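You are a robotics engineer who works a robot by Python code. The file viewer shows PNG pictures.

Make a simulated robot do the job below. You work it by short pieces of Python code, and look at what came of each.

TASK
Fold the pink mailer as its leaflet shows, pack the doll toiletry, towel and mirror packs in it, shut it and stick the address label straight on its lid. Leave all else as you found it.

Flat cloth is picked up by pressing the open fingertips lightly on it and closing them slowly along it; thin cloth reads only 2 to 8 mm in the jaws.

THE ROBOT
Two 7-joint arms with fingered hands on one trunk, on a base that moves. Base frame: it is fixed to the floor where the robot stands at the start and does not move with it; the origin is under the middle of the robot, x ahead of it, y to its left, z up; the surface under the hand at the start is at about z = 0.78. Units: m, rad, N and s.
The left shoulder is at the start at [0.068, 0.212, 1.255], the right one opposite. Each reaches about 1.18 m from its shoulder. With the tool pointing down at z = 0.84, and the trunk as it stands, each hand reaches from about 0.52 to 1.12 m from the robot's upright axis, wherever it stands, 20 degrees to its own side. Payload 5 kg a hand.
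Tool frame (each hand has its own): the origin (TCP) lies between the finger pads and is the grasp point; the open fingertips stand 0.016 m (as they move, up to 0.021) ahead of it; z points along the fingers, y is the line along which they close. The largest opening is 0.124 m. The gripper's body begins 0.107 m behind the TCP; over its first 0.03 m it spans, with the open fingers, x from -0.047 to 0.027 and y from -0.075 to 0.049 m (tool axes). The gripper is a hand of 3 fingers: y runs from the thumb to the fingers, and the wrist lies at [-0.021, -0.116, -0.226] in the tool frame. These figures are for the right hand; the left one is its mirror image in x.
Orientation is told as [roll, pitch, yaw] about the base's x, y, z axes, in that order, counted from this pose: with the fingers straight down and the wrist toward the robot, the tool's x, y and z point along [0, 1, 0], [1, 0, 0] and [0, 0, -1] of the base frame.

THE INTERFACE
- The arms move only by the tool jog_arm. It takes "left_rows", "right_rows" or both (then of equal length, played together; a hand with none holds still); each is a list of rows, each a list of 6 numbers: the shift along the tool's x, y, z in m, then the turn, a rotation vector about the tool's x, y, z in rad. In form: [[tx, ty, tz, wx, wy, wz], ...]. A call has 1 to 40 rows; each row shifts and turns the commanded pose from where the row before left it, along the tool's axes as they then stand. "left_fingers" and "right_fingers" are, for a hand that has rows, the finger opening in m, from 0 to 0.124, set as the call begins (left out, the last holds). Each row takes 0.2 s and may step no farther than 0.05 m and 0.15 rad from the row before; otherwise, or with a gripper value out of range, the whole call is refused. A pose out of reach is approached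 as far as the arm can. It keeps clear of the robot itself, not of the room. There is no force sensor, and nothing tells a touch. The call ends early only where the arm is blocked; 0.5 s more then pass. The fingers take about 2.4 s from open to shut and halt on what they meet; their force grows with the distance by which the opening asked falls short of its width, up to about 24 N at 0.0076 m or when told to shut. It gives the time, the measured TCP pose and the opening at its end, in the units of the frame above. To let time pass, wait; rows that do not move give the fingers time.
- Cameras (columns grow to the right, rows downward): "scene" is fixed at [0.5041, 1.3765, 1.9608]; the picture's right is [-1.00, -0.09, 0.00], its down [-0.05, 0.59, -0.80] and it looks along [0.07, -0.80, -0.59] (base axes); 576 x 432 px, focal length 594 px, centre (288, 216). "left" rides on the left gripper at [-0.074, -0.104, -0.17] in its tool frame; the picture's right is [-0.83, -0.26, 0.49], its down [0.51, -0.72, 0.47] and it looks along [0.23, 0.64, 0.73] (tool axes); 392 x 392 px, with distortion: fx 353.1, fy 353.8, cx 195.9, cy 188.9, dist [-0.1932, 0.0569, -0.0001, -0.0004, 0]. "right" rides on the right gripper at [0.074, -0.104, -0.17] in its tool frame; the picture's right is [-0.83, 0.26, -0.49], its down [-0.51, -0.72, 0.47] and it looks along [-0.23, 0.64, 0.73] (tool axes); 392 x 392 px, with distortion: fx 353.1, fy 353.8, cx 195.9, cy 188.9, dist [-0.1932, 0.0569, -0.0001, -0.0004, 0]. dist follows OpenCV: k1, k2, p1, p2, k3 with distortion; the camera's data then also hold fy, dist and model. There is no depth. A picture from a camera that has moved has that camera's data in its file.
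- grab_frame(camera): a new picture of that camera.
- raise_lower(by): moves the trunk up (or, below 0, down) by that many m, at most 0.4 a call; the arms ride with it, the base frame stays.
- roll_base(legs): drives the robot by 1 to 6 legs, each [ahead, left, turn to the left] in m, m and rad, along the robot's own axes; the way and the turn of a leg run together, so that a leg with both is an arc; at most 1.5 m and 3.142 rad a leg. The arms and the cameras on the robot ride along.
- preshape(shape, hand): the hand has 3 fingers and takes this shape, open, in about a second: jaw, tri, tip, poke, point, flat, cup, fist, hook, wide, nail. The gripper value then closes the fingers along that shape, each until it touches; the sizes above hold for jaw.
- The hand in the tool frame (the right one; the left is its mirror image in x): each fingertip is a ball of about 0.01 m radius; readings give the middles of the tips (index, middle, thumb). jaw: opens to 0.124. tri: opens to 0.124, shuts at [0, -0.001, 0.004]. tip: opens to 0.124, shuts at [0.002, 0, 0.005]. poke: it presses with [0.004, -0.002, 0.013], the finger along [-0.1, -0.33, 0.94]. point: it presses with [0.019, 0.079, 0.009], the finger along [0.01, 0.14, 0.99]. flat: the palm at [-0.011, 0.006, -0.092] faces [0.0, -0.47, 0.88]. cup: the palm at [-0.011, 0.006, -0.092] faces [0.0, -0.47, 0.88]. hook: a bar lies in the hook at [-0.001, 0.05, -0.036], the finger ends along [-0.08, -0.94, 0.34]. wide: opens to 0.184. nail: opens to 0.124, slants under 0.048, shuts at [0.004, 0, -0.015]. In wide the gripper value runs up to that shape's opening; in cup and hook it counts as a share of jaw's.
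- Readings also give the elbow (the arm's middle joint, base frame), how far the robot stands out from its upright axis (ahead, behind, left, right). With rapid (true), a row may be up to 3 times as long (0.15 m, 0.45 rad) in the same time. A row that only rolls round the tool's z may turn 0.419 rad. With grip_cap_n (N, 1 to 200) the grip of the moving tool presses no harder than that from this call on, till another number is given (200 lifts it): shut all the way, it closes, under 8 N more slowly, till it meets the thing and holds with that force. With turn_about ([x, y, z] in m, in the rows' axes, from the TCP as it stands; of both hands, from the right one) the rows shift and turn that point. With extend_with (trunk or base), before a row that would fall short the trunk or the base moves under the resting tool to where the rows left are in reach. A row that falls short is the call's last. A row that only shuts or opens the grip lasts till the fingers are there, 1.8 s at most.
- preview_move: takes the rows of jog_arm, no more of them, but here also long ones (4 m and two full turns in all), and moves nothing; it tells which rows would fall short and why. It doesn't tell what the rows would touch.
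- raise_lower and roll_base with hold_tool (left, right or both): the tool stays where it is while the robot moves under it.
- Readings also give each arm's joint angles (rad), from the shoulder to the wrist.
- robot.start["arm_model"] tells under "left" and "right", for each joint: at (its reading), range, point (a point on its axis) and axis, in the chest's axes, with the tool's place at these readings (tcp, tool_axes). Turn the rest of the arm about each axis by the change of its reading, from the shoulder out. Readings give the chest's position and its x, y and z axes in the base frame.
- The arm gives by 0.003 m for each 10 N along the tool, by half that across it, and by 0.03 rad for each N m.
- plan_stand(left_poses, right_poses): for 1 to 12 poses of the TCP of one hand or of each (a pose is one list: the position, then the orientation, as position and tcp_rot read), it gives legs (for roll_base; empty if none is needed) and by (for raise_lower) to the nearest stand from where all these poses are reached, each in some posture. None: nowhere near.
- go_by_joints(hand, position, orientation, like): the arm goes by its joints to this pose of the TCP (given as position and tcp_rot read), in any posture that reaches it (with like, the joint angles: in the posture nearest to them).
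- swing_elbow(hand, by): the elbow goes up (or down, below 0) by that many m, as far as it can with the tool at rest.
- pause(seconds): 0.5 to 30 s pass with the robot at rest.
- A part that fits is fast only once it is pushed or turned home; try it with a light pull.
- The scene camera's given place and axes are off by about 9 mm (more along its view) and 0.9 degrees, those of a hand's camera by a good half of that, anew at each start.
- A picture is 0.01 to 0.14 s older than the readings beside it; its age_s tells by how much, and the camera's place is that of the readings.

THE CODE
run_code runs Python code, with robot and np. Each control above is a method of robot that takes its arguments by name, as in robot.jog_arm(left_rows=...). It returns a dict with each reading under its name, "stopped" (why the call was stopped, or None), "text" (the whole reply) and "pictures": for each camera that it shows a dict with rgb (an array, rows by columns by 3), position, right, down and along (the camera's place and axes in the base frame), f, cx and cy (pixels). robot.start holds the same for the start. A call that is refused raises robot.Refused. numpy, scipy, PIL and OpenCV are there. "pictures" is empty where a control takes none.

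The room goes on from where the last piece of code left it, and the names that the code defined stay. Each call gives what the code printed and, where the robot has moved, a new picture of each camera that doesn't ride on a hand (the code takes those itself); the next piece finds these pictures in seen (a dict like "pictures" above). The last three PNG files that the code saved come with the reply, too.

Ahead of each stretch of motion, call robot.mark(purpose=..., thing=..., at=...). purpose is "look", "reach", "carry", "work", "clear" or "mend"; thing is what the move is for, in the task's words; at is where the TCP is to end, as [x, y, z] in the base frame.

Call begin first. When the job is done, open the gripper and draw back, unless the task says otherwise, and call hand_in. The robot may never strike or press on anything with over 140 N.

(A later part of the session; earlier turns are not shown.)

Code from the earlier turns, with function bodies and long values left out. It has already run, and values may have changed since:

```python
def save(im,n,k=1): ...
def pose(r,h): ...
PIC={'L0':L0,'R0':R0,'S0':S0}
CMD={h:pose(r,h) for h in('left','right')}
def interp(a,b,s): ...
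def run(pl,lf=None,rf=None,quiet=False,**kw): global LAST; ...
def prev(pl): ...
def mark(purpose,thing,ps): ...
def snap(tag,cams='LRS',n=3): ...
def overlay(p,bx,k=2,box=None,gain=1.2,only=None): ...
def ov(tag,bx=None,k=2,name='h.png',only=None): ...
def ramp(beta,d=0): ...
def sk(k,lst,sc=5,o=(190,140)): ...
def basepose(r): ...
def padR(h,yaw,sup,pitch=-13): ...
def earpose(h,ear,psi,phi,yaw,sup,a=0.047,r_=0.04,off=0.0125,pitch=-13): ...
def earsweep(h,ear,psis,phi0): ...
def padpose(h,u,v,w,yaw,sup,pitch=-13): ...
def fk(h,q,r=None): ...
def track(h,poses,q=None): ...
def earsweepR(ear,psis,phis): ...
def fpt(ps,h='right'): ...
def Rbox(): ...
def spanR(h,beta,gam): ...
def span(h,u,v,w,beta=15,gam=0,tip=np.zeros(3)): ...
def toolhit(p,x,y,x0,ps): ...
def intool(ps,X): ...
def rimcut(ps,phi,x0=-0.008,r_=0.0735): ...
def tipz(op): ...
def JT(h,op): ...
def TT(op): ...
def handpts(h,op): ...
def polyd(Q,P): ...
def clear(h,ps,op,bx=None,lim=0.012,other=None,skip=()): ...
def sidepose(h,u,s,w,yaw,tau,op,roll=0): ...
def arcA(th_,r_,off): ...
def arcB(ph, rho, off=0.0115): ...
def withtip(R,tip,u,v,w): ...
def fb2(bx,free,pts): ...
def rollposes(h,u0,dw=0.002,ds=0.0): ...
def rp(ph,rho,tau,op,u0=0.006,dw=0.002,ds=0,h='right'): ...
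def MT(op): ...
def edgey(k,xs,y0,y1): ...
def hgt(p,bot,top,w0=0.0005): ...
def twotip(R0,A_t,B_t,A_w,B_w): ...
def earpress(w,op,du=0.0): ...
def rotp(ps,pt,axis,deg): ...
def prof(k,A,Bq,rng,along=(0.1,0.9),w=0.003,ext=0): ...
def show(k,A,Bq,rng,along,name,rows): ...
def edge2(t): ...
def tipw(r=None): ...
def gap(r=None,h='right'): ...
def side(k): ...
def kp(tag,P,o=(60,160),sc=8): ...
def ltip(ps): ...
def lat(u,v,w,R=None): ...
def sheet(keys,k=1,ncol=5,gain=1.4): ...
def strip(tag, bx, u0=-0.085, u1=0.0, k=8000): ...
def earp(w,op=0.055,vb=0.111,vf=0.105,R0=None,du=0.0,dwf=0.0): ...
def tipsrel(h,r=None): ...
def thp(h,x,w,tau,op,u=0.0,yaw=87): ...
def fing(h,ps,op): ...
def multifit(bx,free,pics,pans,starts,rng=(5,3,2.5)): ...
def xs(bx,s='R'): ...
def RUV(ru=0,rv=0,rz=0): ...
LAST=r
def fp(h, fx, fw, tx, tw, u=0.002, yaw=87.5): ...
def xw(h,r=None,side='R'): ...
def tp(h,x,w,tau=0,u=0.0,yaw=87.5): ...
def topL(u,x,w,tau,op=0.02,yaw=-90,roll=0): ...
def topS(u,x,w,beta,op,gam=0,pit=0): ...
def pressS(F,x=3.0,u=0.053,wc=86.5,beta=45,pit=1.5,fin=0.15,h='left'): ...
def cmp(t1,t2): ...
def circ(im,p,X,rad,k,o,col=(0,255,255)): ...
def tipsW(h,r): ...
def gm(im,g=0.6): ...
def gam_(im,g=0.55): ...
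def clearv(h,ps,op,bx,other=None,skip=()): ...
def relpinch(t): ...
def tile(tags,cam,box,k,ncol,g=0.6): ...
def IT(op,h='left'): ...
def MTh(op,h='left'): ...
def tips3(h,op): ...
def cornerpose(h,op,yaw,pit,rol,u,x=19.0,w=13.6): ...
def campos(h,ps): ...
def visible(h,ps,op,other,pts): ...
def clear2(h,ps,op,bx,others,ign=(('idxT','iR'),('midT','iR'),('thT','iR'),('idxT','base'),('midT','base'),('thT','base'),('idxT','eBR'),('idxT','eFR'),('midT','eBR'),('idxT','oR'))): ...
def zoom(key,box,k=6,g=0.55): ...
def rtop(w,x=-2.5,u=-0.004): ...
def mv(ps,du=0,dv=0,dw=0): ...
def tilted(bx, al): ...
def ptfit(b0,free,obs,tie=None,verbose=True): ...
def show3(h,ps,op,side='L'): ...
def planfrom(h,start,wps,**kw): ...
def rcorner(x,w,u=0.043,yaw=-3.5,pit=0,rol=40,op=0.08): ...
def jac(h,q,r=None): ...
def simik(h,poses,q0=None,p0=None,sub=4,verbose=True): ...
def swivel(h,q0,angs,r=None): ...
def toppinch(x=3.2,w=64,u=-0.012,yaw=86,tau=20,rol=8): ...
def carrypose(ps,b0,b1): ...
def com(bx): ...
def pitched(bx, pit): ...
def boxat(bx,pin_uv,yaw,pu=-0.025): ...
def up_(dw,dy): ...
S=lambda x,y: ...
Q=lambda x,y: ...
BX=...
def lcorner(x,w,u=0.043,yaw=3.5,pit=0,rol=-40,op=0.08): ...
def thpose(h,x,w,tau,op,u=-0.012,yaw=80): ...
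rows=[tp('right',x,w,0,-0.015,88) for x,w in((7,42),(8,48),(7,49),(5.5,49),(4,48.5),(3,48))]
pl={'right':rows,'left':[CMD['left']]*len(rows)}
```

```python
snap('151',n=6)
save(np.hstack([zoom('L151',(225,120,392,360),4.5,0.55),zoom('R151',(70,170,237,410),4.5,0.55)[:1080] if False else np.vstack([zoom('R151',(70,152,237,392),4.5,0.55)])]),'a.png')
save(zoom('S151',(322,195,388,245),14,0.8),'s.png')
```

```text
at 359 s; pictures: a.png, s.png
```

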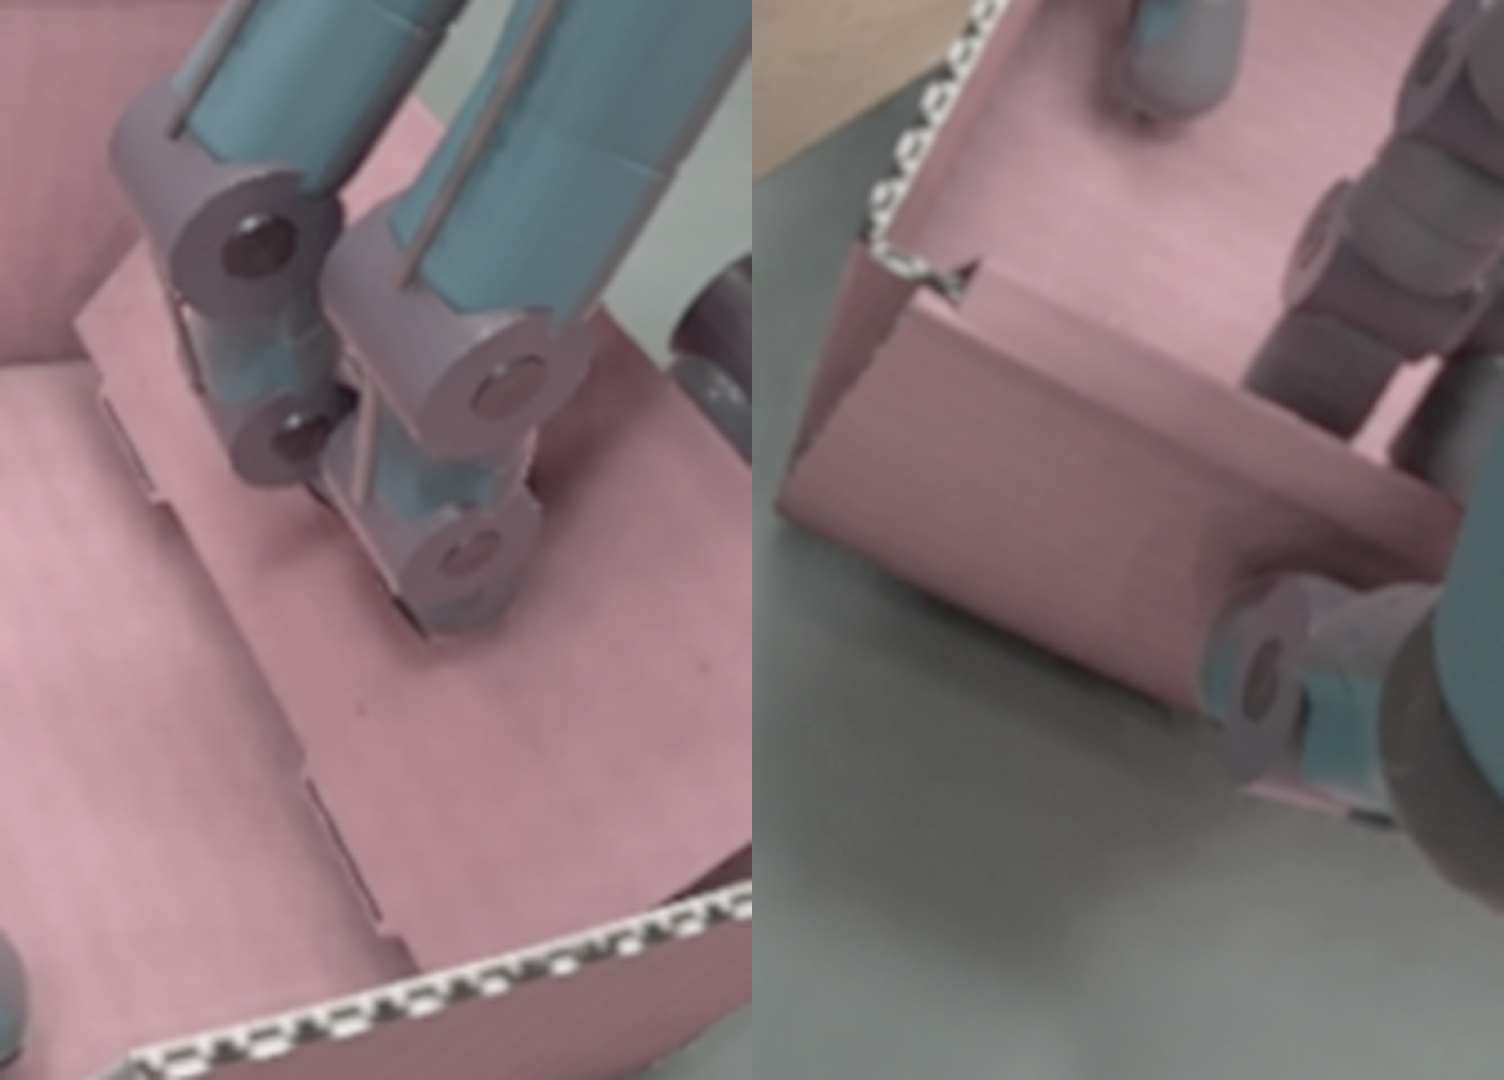

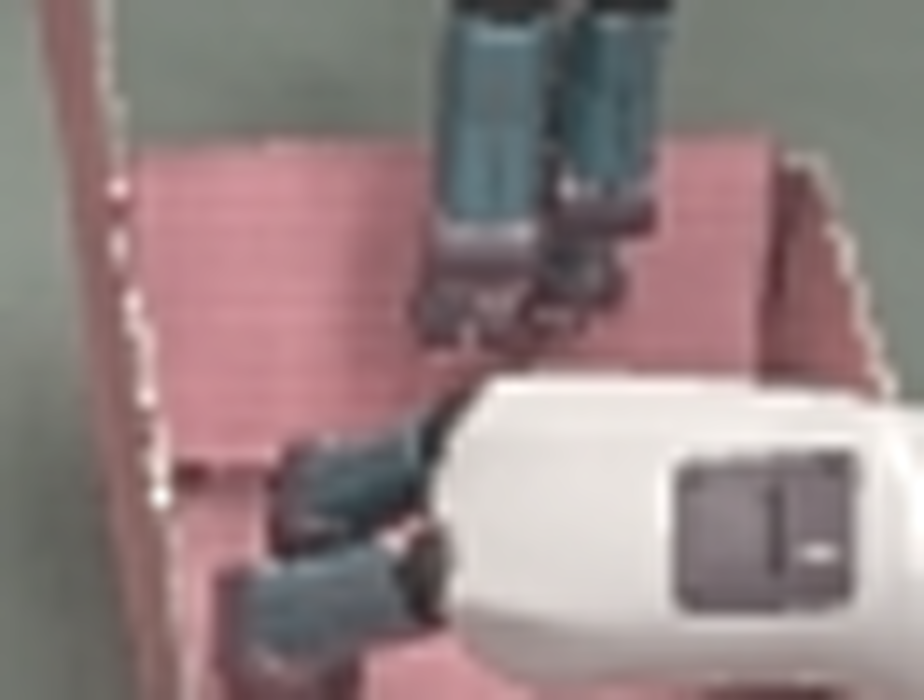

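```python
Lq=lambda x,y:(225+x/4.5,120+y/4.5); Rq=lambda x,y:(70+(x-752)/4.5,152+y/4.5)
obs=[('L151',1,'iR',0.0702,-0.265,*Lq(73,320)),('L151',1,'iR',0.026,-0.265,*Lq(172,503)),('L151',1,'iR',-0.026,-0.265,*Lq(307,757)),('L151',1,'iR',-0.054,-0.265,*Lq(402,938)),('L151',1,'iR',-0.053,-0.2696,*Lq(381,935)),('L151',1,'iR',0.027,-0.2696,*Lq(153,501)),
     ('R151',1,'oR',-0.0775,-0.1885,*Rq(917,298)),('R151',1,'oR',-0.0775,-0.116,*Rq(775,508)),('R151',1,'iR',-0.073,-0.1956,*Rq(982,264)),('R151',1,'front',-0.1495,-0.113,*Rq(872,243)),
     ('R151',2,'base',-0.04,0.109,1183-784,195),('R151',2,'front',-0.1495,0.113,1182-784,42),('L151',2,'front',-0.141,0.0,445,747)]
b2=ptfit(dict(BX,bR=50,iR=108),['u','v','yaw','oR','bR','iR','front'],obs); print(xs(b2,'R'))
sv=BX; BX=b2; print(xw('right')); print(clear('right',pose(LAST,'right'),0.017,b2)); BX=sv
ov('151',b2,only=['base','oR','iR','back','front','eBR'])
```

```text
{'u': np.float64(-0.1253), 'v': np.float64(0.0136), 'yaw': np.float64(23.4635), 'oR': np.float64(89.3021), 'bR': np.float64(56.0383), 'iR': np.float64(96.4076), 'front': np.float64(82.9659)} [[0.2, 0.6], [-0.4, -1.6], [1.3, -0.2], [0.7, -2.5], [-0.9, 1.0], [-0.7, 2.1], [0.0, 0.7], [-0.9, -0.4], [0.8, -0.3], [-0.5, -1.1], [0.0, -0.6], [0.1, -3.1], [0.5, -1.9]]
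[[-0.0009, 0.0747], [0.0049, 0.0787], [0.0378, 0.0175]]
[[-23.4, 26.6, 52.8], [1.0, 28.1, 54.6], [-17.2, -11.5, 55.2]]
midT-iR:-5 thT-eFR:-4 thT-oR:-1 th-bR:6 midT-eBR:11
at 359 s; pictures: h.png
```

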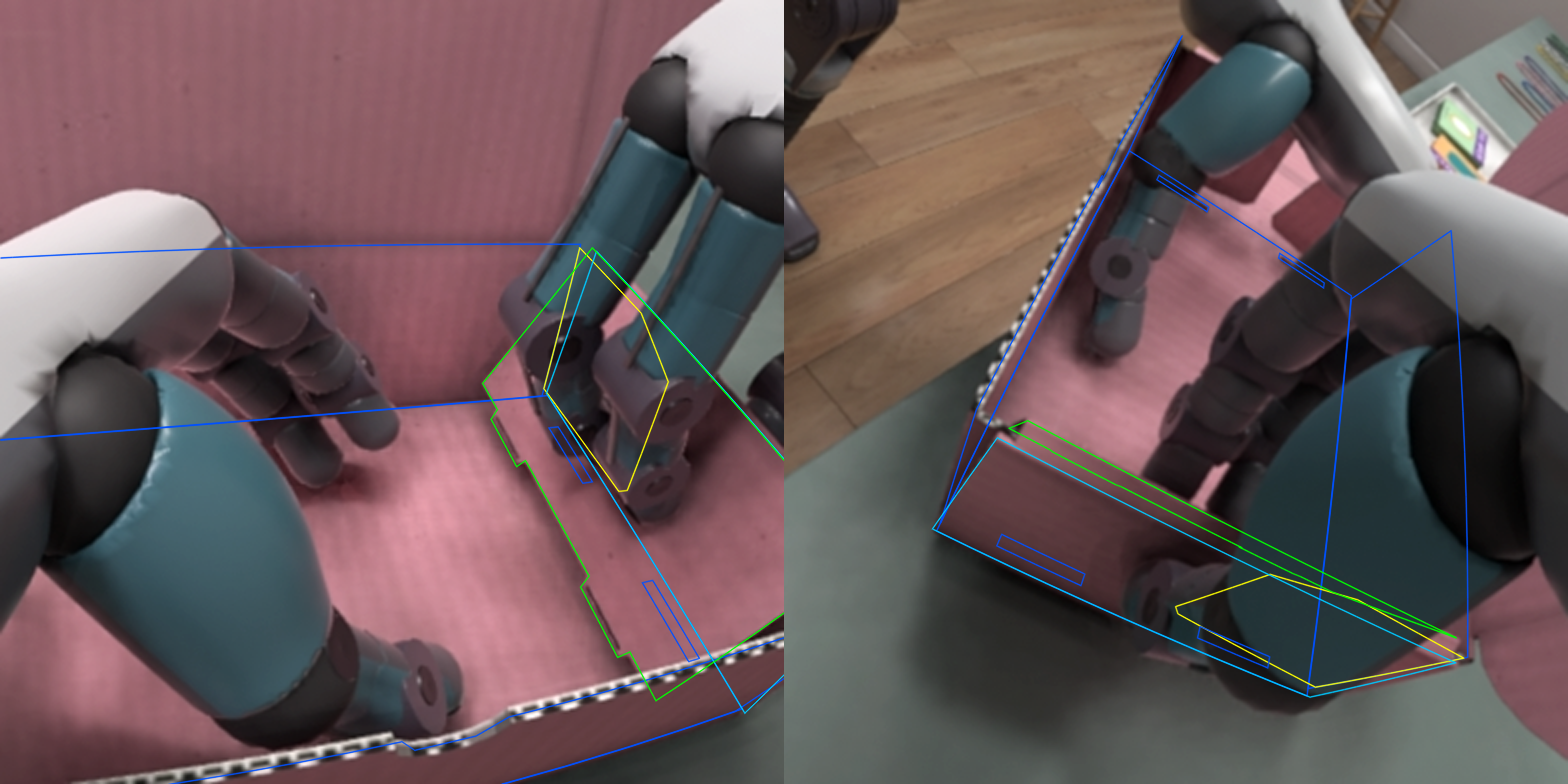

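```python
ims=[overlay(PIC['S151'],dict(b2,back=a),6,(305,150,360,280),only=['back','lid','tuck','wL','wR','eBL']) for a in(84,88,92)]
ims.insert(0,overlay(PIC['S151'],None,6,(305,150,360,280))); ims.insert(0,overlay(PIC['S143'],None,6,(305,150,360,280)))
save(np.hstack(ims),'s.png')
save(np.hstack([overlay(PIC['L151'],dict(b2,back=a),3,(130,0,392,220),gain=1.6,only=['back','lid','wR','eBR']) for a in(84,90)]),'a.png')
```

```text
at 359 s; pictures: s.png, a.png
```

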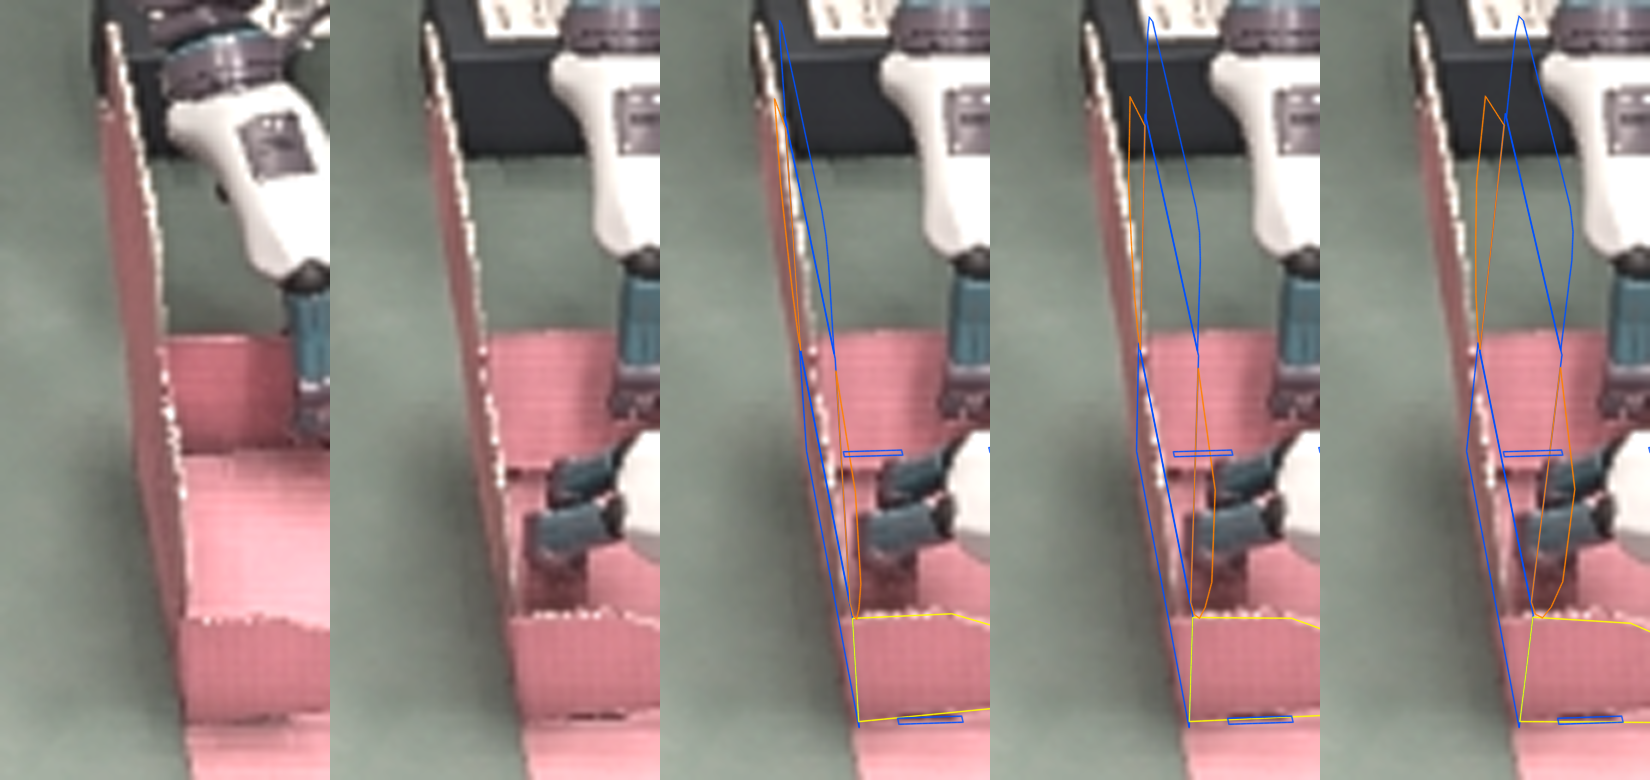

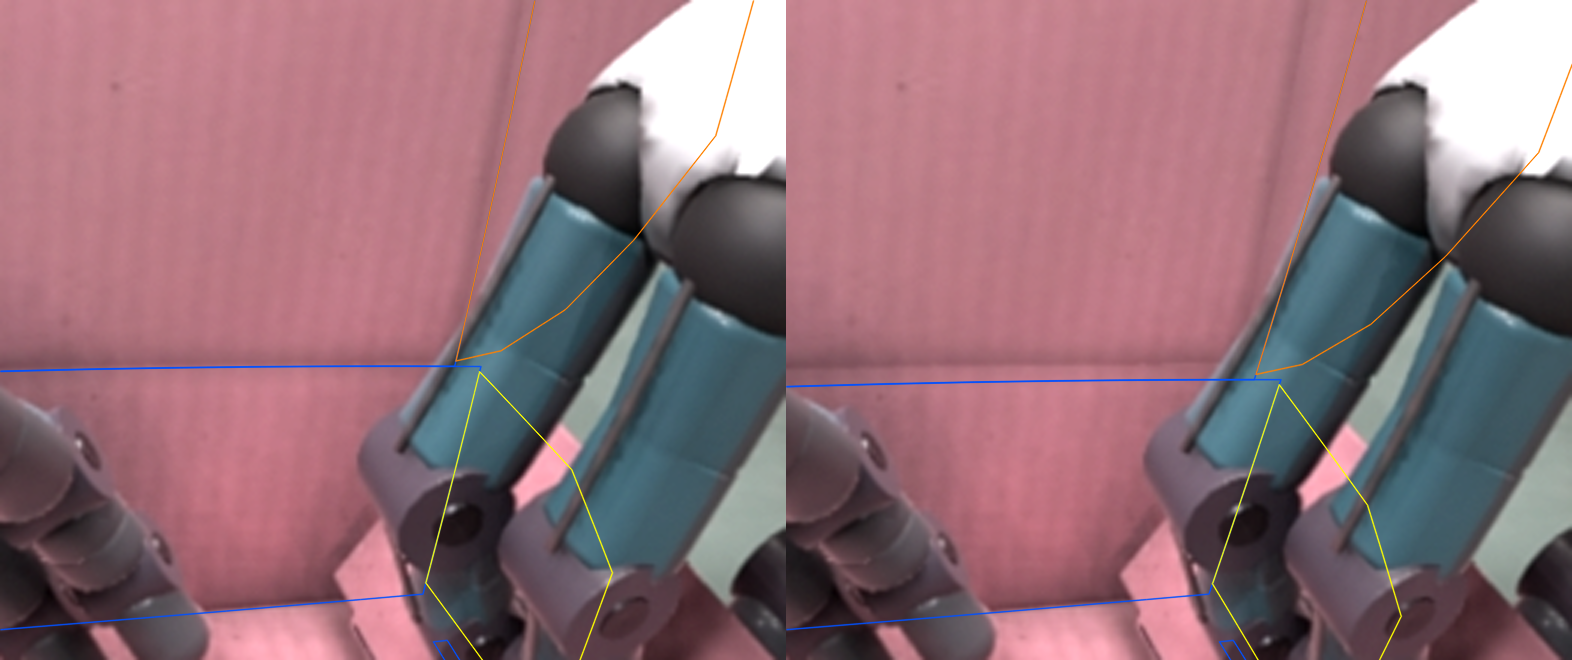

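```python
BX=dict(b2,back=82.5); OPC=0.08
r0=CMD['right']; rh=tp('right',8.0,52,0,-0.015,88)
RN=(rh,0.022)
way=[(91,16,0.039,0.5,-5),(80,22,0.041,2,-2),(62,23,0.042,3.5,0),(48,22,0.042,4,0),(37,20,0.042,4,0),(28,17.5,0.042,4,0),(23,16.3,0.042,4,0),(21.5,13,0.042,4,0),(21.5,10,0.042,4,0)]
lp=[lcorner(x,w,u,y,p,op=OPC) for x,w,u,y,p in way]
for ps in lp: print(show3('left',ps,OPC,'R'),clear('left',ps,OPC,BX,lim=0.012,other=RN,skip=('iR',)))
pl={'left':lp,'right':[interp(r0,rh,0.6)]+[rh]*(len(lp)-1)}
r=prev(pl)
```

```text
[[39.0, 91.0, 32.0], [40.0, 110.0, 16.0], [-61.0, 98.0, 18.0]] midT-base:3 midT-table:5 th-front:5
[[41.0, 80.0, 38.0], [41.0, 99.0, 22.0], [-59.0, 84.0, 30.0]] thT-front:8 midT-base:9 midT-table:11
[[42.0, 62.0, 39.0], [41.0, 81.0, 23.0], [-59.0, 63.0, 34.0]] midT-base:10 thT-front:10
[[42.0, 48.0, 38.0], [41.0, 67.0, 22.0], [-59.0, 49.0, 33.0]] midT-base:9 thT-front:10 midT-table:11 th-OTHERidx:24
[[42.0, 37.0, 36.0], [41.0, 56.0, 20.0], [-59.0, 38.0, 31.0]] midT-base:7 midT-table:9 thT-front:9 th-OTHERidx:19
[[42.0, 28.0, 34.0], [41.0, 47.0, 17.0], [-59.0, 29.0, 29.0]] midT-base:4 midT-table:6 thT-front:9 th-OTHERidx:13
[[42.0, 23.0, 32.0], [41.0, 42.0, 16.0], [-59.0, 24.0, 27.0]] midT-base:3 midT-table:5 idxT-eBR:8 thT-front:9 th-OTHERidx:9 thT-eFR:11
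[[42.0, 22.0, 29.0], [41.0, 41.0, 13.0], [-59.0, 22.0, 24.0]] midT-base:-0 midT-table:2 idxT-eBR:6 thT-front:9 th-OTHERidx:9 thT-eFR:10 idxT-oR:11
[[42.0, 22.0, 26.0], [41.0, 41.0, 10.0], [-59.0, 22.0, 21.0]] midT-base:-3 midT-table:-1 idxT-eBR:6 thT-front:8 thT-eFR:9 th-OTHERidx:10 idxT-oR:10
every row is in reach
left fingertips at the last pose, as now bent (base frame): [[0.459, -0.184, 0.805], [0.453, -0.166, 0.789], [0.371, -0.197, 0.801]]
right fingertips at the last pose, as now bent (base frame): [[0.4, -0.187, 0.832], [0.424, -0.183, 0.832], [0.412, -0.224, 0.834]]
at 359 s; pictures: scene
```

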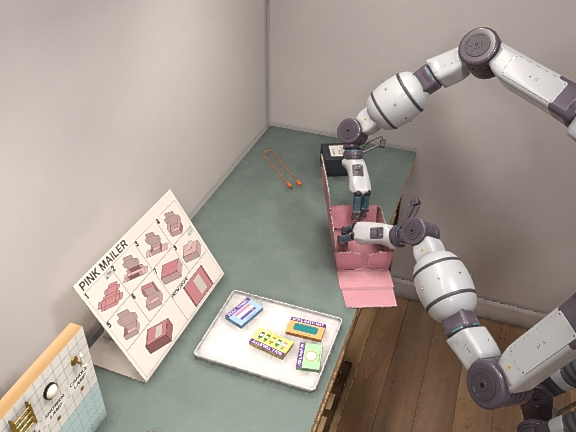

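```python
rh=tp('right',10.0,53,0,-0.015,88)
print([clear('left',ps,OPC,BX,lim=0.008,other=(rh,0.027),skip=('iR','base','table')) for ps in lp])
pl={'left':lp,'right':[interp(r0,rh,0.6)]+[rh]*(len(lp)-1)}
mark('work','right inner side wall, out toward the ears',lp[-1])
run(pl,lf=OPC,rf=0.027,grip_cap_n=200)
snap('152'); print(xw('left'),xw('right'),gap())
BX.update(oR=90,bR=66,iR=110,back=83.5)
ov('152',BX,only=['base','oR','iR','back','front'])
```

```text
['th-front:5', '', '', '', '', 'th-OTHERidx:11', 'idxT-eBR:8 th-OTHERidx:8', 'idxT-eBR:6 palm-OTHERmid:7', 'idxT-eBR:6 palm-OTHERmid:7']
t 361.2 stopped None
left [-0.0996 -0.0664  0.0295] [ 27.9  -0.3 -40.2] err mm [-1.8  4.2  5.8] deg 0.6 open 0.0699 elbow [-0.5   0.39  0.08] q [0.981, -0.012, -1.0, 1.611, -0.213, -1.258, 1.787]
   tips [[-0.0554, -0.0539, 0.0316], [-0.0619, -0.0359, 0.0165], [-0.1374, -0.0867, 0.0254]]
right [-0.0954 -0.0914  0.0577] [111.3   0.4  -0.2] err mm [ 1.4 -1.8  0.7] deg 0.5 open 0.0285 elbow [-0.37 -0.28  0.56] q [-0.834, 2.459, 0.541, 1.337, -0.262, 1.025, 1.077]
   tips [[-0.111, -0.077, 0.054], [-0.0892, -0.0652, 0.053], [-0.087, -0.1163, 0.0547]]
EXTRA ["left joints allow a turn about the tool's z of: [6.283, -1.92]", "right joints allow a turn about the tool's z of: [4.014, -5.76]"]
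[[37.3, 26.3, 31.6], [38.4, 45.4, 16.5], [-51.0, 28.8, 25.4]] [[-23.0, 27.2, 54.0], [1.7, 29.4, 53.0], [-16.6, -18.3, 54.7]] 0.0243
at 361 s; pictures: scene, h.png
```

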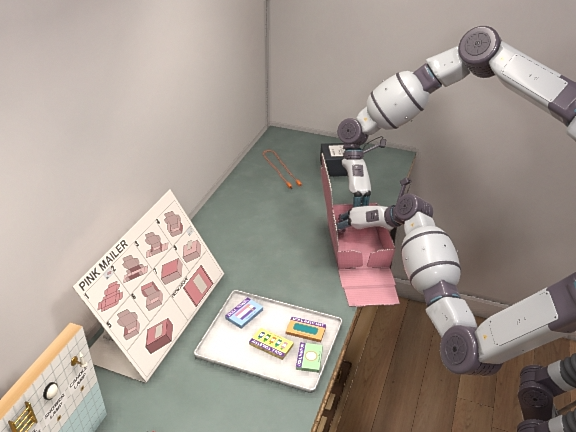

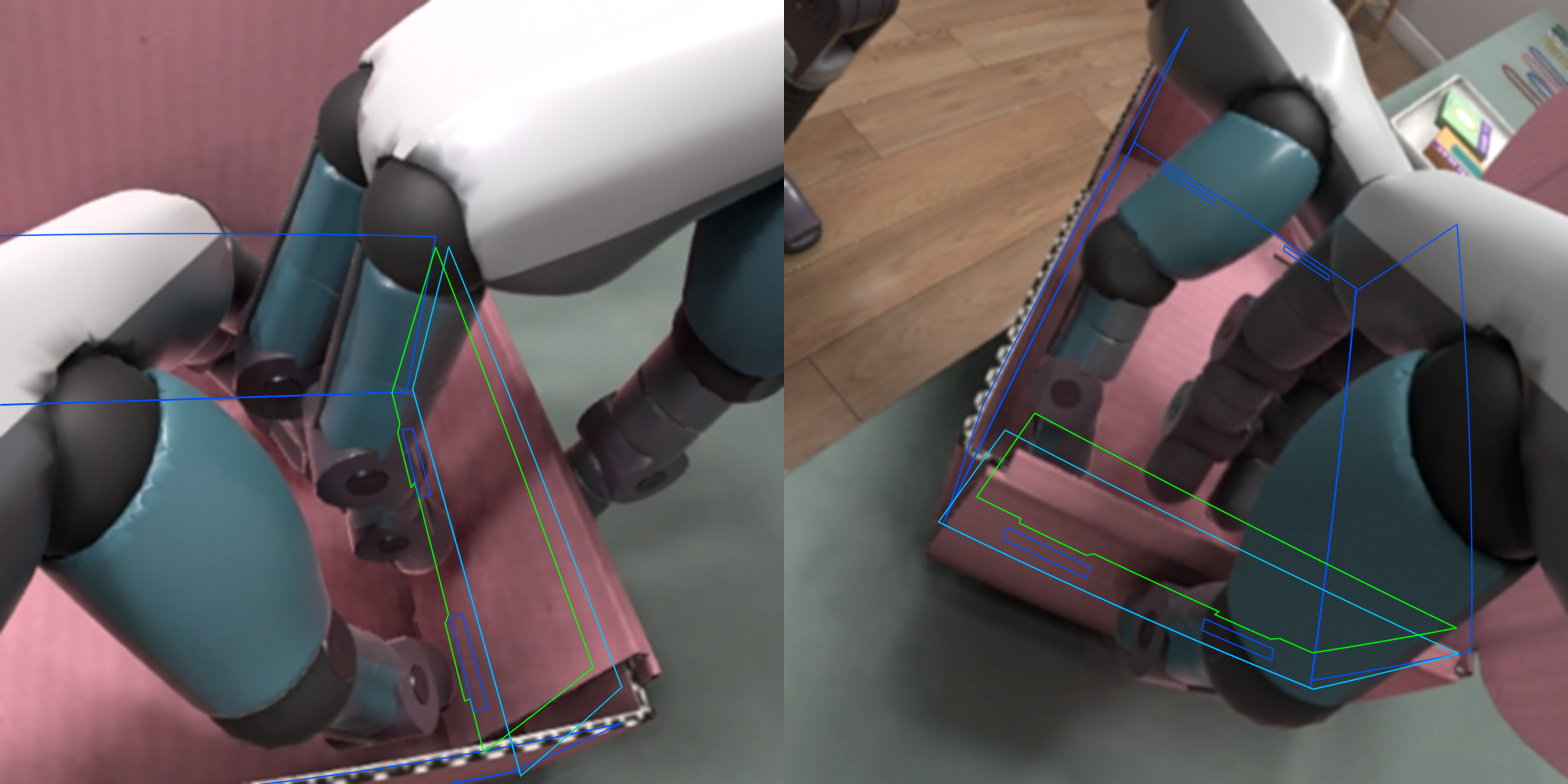

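```python
snap('153',n=6)
save(np.hstack([zoom('L153',(175,140,345,392),4.3,0.5),zoom('R153',(60,140,230,392),4.3,0.5)]),'a.png')
save(zoom('S153',(312,190,405,310),9,0.8),'s.png')
```

```text
at 361 s; pictures: a.png, s.png
```

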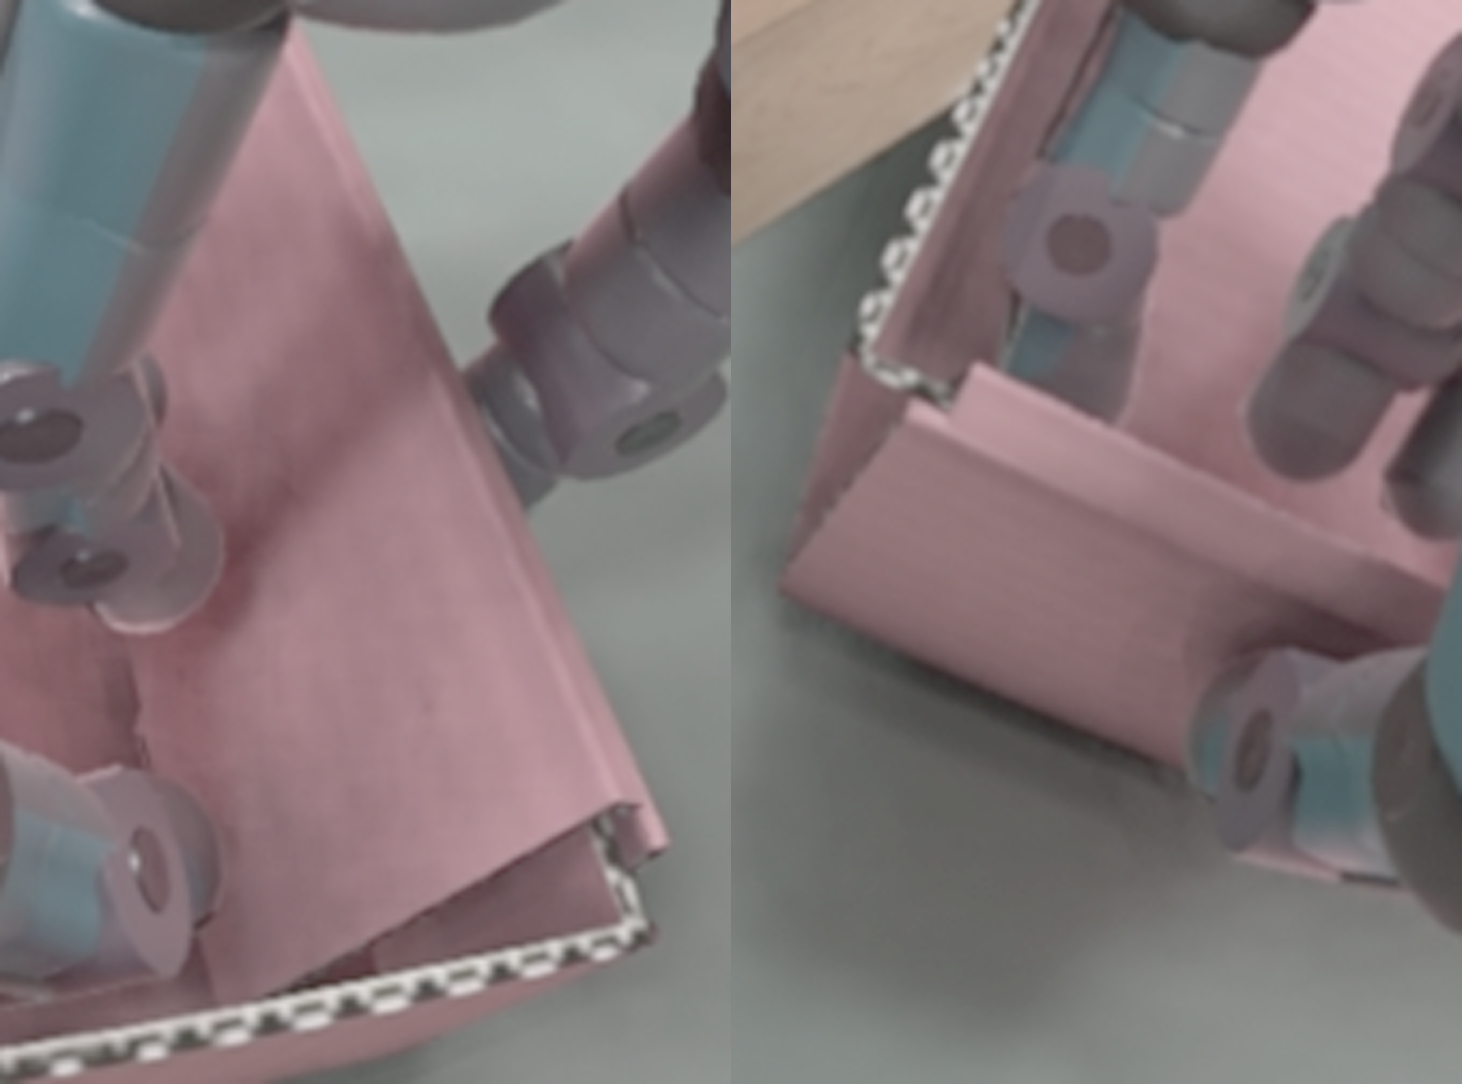

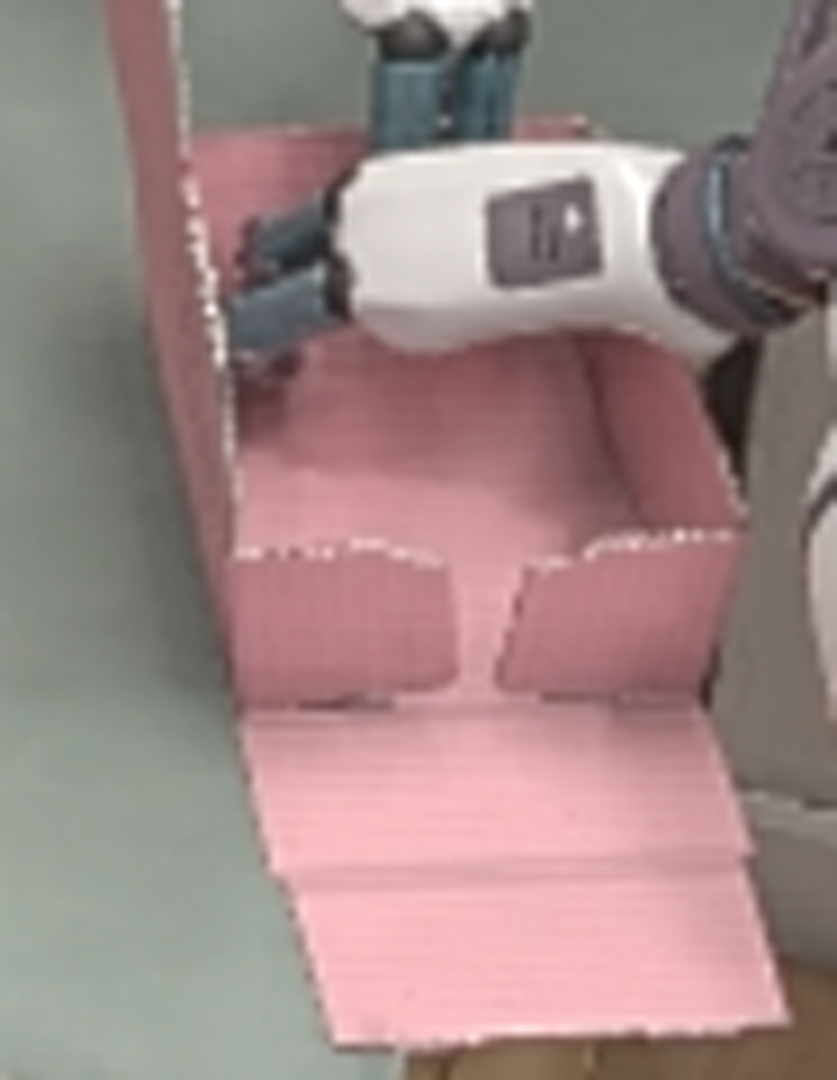

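```python
Lq=lambda x,y:(175+x/4.3,140+y/4.3); Rq=lambda x,y:(60+(x-731)/4.3,140+y/4.3); Sq=lambda x,y:(312+x/9,190+y/9)
obs=[('L153',1,'iR',-0.026,-0.265,*Lq(140,715)),('L153',1,'iR',-0.0702,-0.265,*Lq(222,1012)),('L153',1,'iR',-0.073,-0.1956,*Lq(612,802)),('L153',1,'oR',-0.0775,-0.1885,*Lq(660,851)),('L153',1,'front',-0.1495,-0.113,*Lq(640,930)),
     ('R153',1,'oR',-0.0775,-0.1885,*Rq(912,408)),('R153',1,'oR',-0.0775,-0.116,*Rq(782,586)),('R153',1,'iR',-0.073,-0.1956,*Rq(975,368)),('R153',1,'front',-0.1495,-0.113,*Rq(866,352)),
     ('R153',2,'base',0.056,0.109,1277-784+44,258+29),('S153',1,'iL',-0.0702,0.265,*Sq(790,1020)),('S153',1,'iL',0.0702,0.265,*Sq(333,1040)),('S153',1,'front',-0.1495,0.113,*Sq(745,530))]
del obs[9]
b2=ptfit(dict(BX,bR=50,iR=115,v=0.006),['u','v','yaw','oR','bR','iR','front'],obs); print(xs(b2,'R'))
BX=b2; print(xw('right'),xw('left')); print(clear('right',pose(LAST,'right'),0.024,b2),'|',clear('left',pose(LAST,'left'),0.069,b2,other=(pose(LAST,'right'),0.024)))
ov('153',b2,only=['base','oR','iR','back','front','eBR']); print(LAST['left_fingertips'],LAST['right_fingertips'])
```

```text
{'u': np.float64(-0.1231), 'v': np.float64(0.0049), 'yaw': np.float64(24.5885), 'oR': np.float64(89.4157), 'bR': np.float64(69.1519), 'iR': np.float64(89.3098), 'front': np.float64(82.6709)} [[0.7, -0.7], [-0.5, 1.4], [0.3, 1.6], [3.3, -0.8], [8.3, -0.7], [1.5, -0.3], [0.1, -0.8], [1.9, -0.3], [0.2, -1.6], [-0.5, -0.7], [0.3, -0.4], [0.5, -0.6]]
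[[-0.0007, 0.0747], [0.0058, 0.0773], [0.032, 0.0129]]
[[-23.1, 36.5, 54.0], [1.6, 38.1, 53.0], [-17.6, -9.2, 54.7]] [[37.1, 34.3, 31.6], [38.6, 53.4, 16.5], [-51.2, 38.6, 25.4]]
thT-eFR:-9 thT-oR:-6 th-bR:-0 th-iR:6 | idxT-iR:-2 midT-base:2 midT-table:5 th-OTHERidx:11
[[-0.0085, 0.045, 0.0048], [0.0157, 0.0475, 0.0041], [0.0023, -0.0429, 0.0031]] [[0.0093, 0.0191, 0.0035], [-0.0153, 0.0222, 0.0046], [0.0012, -0.0262, 0.0032]]
at 361 s; pictures: h.png
```

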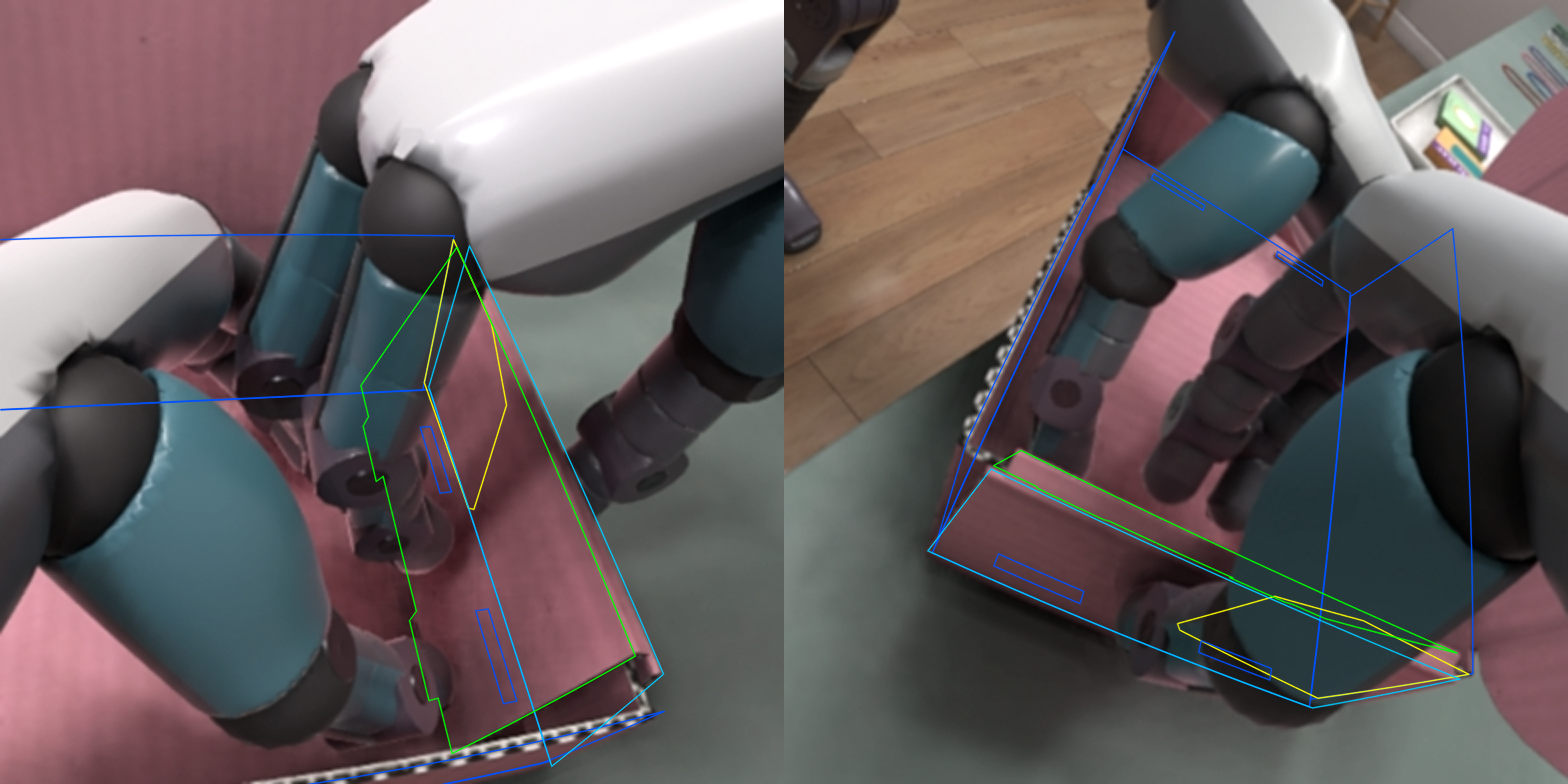

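```python
l0=CMD['left']; print(show3('left',l0,OPC,'R'))
way=[(32,17),(33,22),(31,23),(28,22.5),(25.5,22)]
lp=[lcorner(x,w,0.041,4,0,op=OPC) for x,w in way]
print([clear('left',ps,0.075,BX,lim=0.008,other=(pose(LAST,'right'),0.024),skip=('iR','base','table')) for ps in lp])
pl={'left':lp,'right':[CMD['right']]*len(lp)}
mark('work','right inner side wall, out toward the ears',lp[-1])
run(pl)
snap('154'); print(xw('left'),xw('right'),gap())
ov('154',dict(BX,iR=105),only=['base','oR','iR','back','front'])
```

```text
[[42.0, 29.0, 26.0], [41.0, 49.0, 10.0], [-59.0, 32.0, 21.0]]
['palm-OTHERmid:10', 'th-OTHERidx:11', 'palm-OTHERmid:9', 'palm-OTHERmid:6', 'palm-OTHERmid:4']
t 362.7 stopped None
left [-0.0983 -0.0702  0.035 ] [ 28.9  -0.5 -39.8] err mm [-1.8  5.3 -0.7] deg 0.7 open 0.0793 elbow [-0.48  0.4   0.09] q [1.031, -0.003, -1.051, 1.606, -0.192, -1.3, 1.848]
   tips [[-0.0518, -0.0538, 0.0345], [-0.0589, -0.0383, 0.0223], [-0.1419, -0.0906, 0.0278]]
right [-0.0945 -0.0934  0.0564] [111.3   0.5  -0.2] err mm [ 2.4 -3.8 -0.6] deg 0.6 open 0.0263 elbow [-0.37 -0.28  0.56] q [-0.833, 2.459, 0.541, 1.335, -0.264, 1.026, 1.075]
   tips [[-0.1101, -0.079, 0.0527], [-0.0883, -0.0672, 0.0516], [-0.0884, -0.1148, 0.0552]]
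EXTRA ["left joints allow a turn about the tool's z of: [6.283, -1.745]", "right joints allow a turn about the tool's z of: [1.92, -3.665]"]
[[40.4, 32.9, 34.5], [40.3, 49.9, 22.3], [-56.9, 36.9, 27.8]] [[-23.1, 34.2, 52.7], [1.6, 35.9, 51.6], [-18.3, -7.3, 55.2]] 0.0202
at 363 s; pictures: scene, h.png
```

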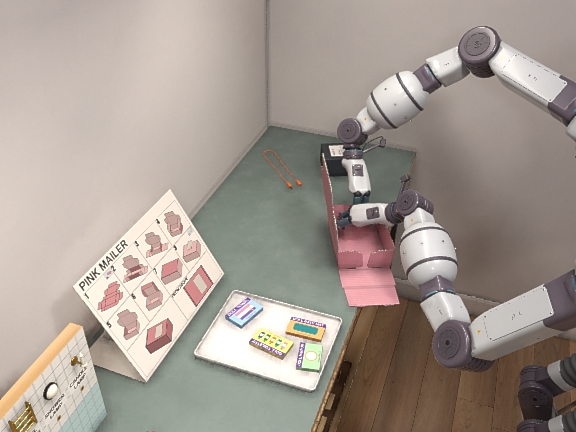

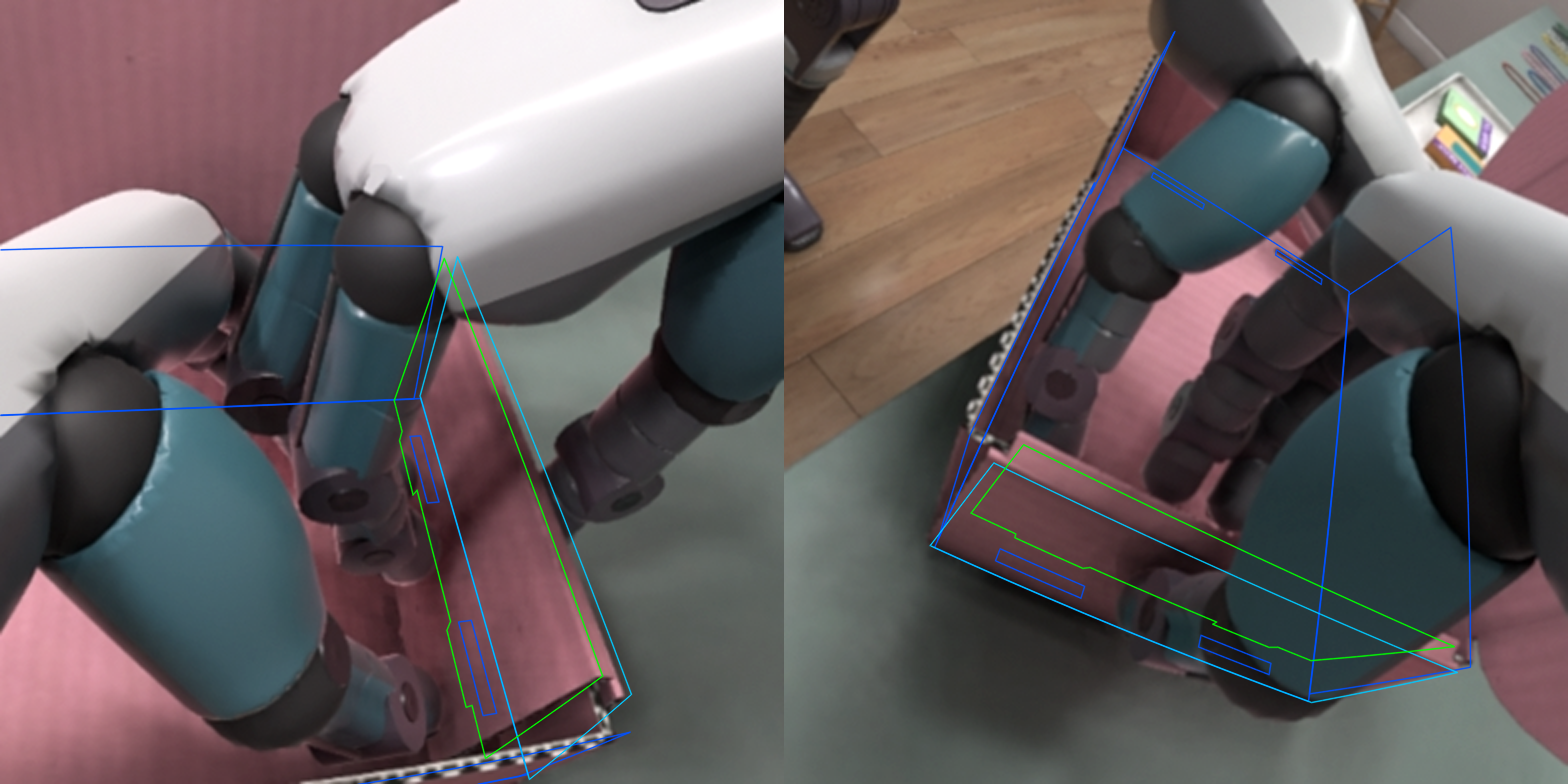

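```python
snap('155',n=10)
save(np.hstack([zoom('R155',(70,195,260,310),6,0.5),np.vstack([zoom('R155',(300,290,392,392),6,0.5),np.zeros((78,552,3),np.uint8)])]),'a.png')
save(np.vstack([zoom('S'+t,(318,195,395,235),16,0.8) for t in('151','155')]),'s.png')
save(zoom('L155',(170,150,330,392),5,0.5),'b.png')
```

```text
at 363 s; pictures: a.png, s.png, b.png
```

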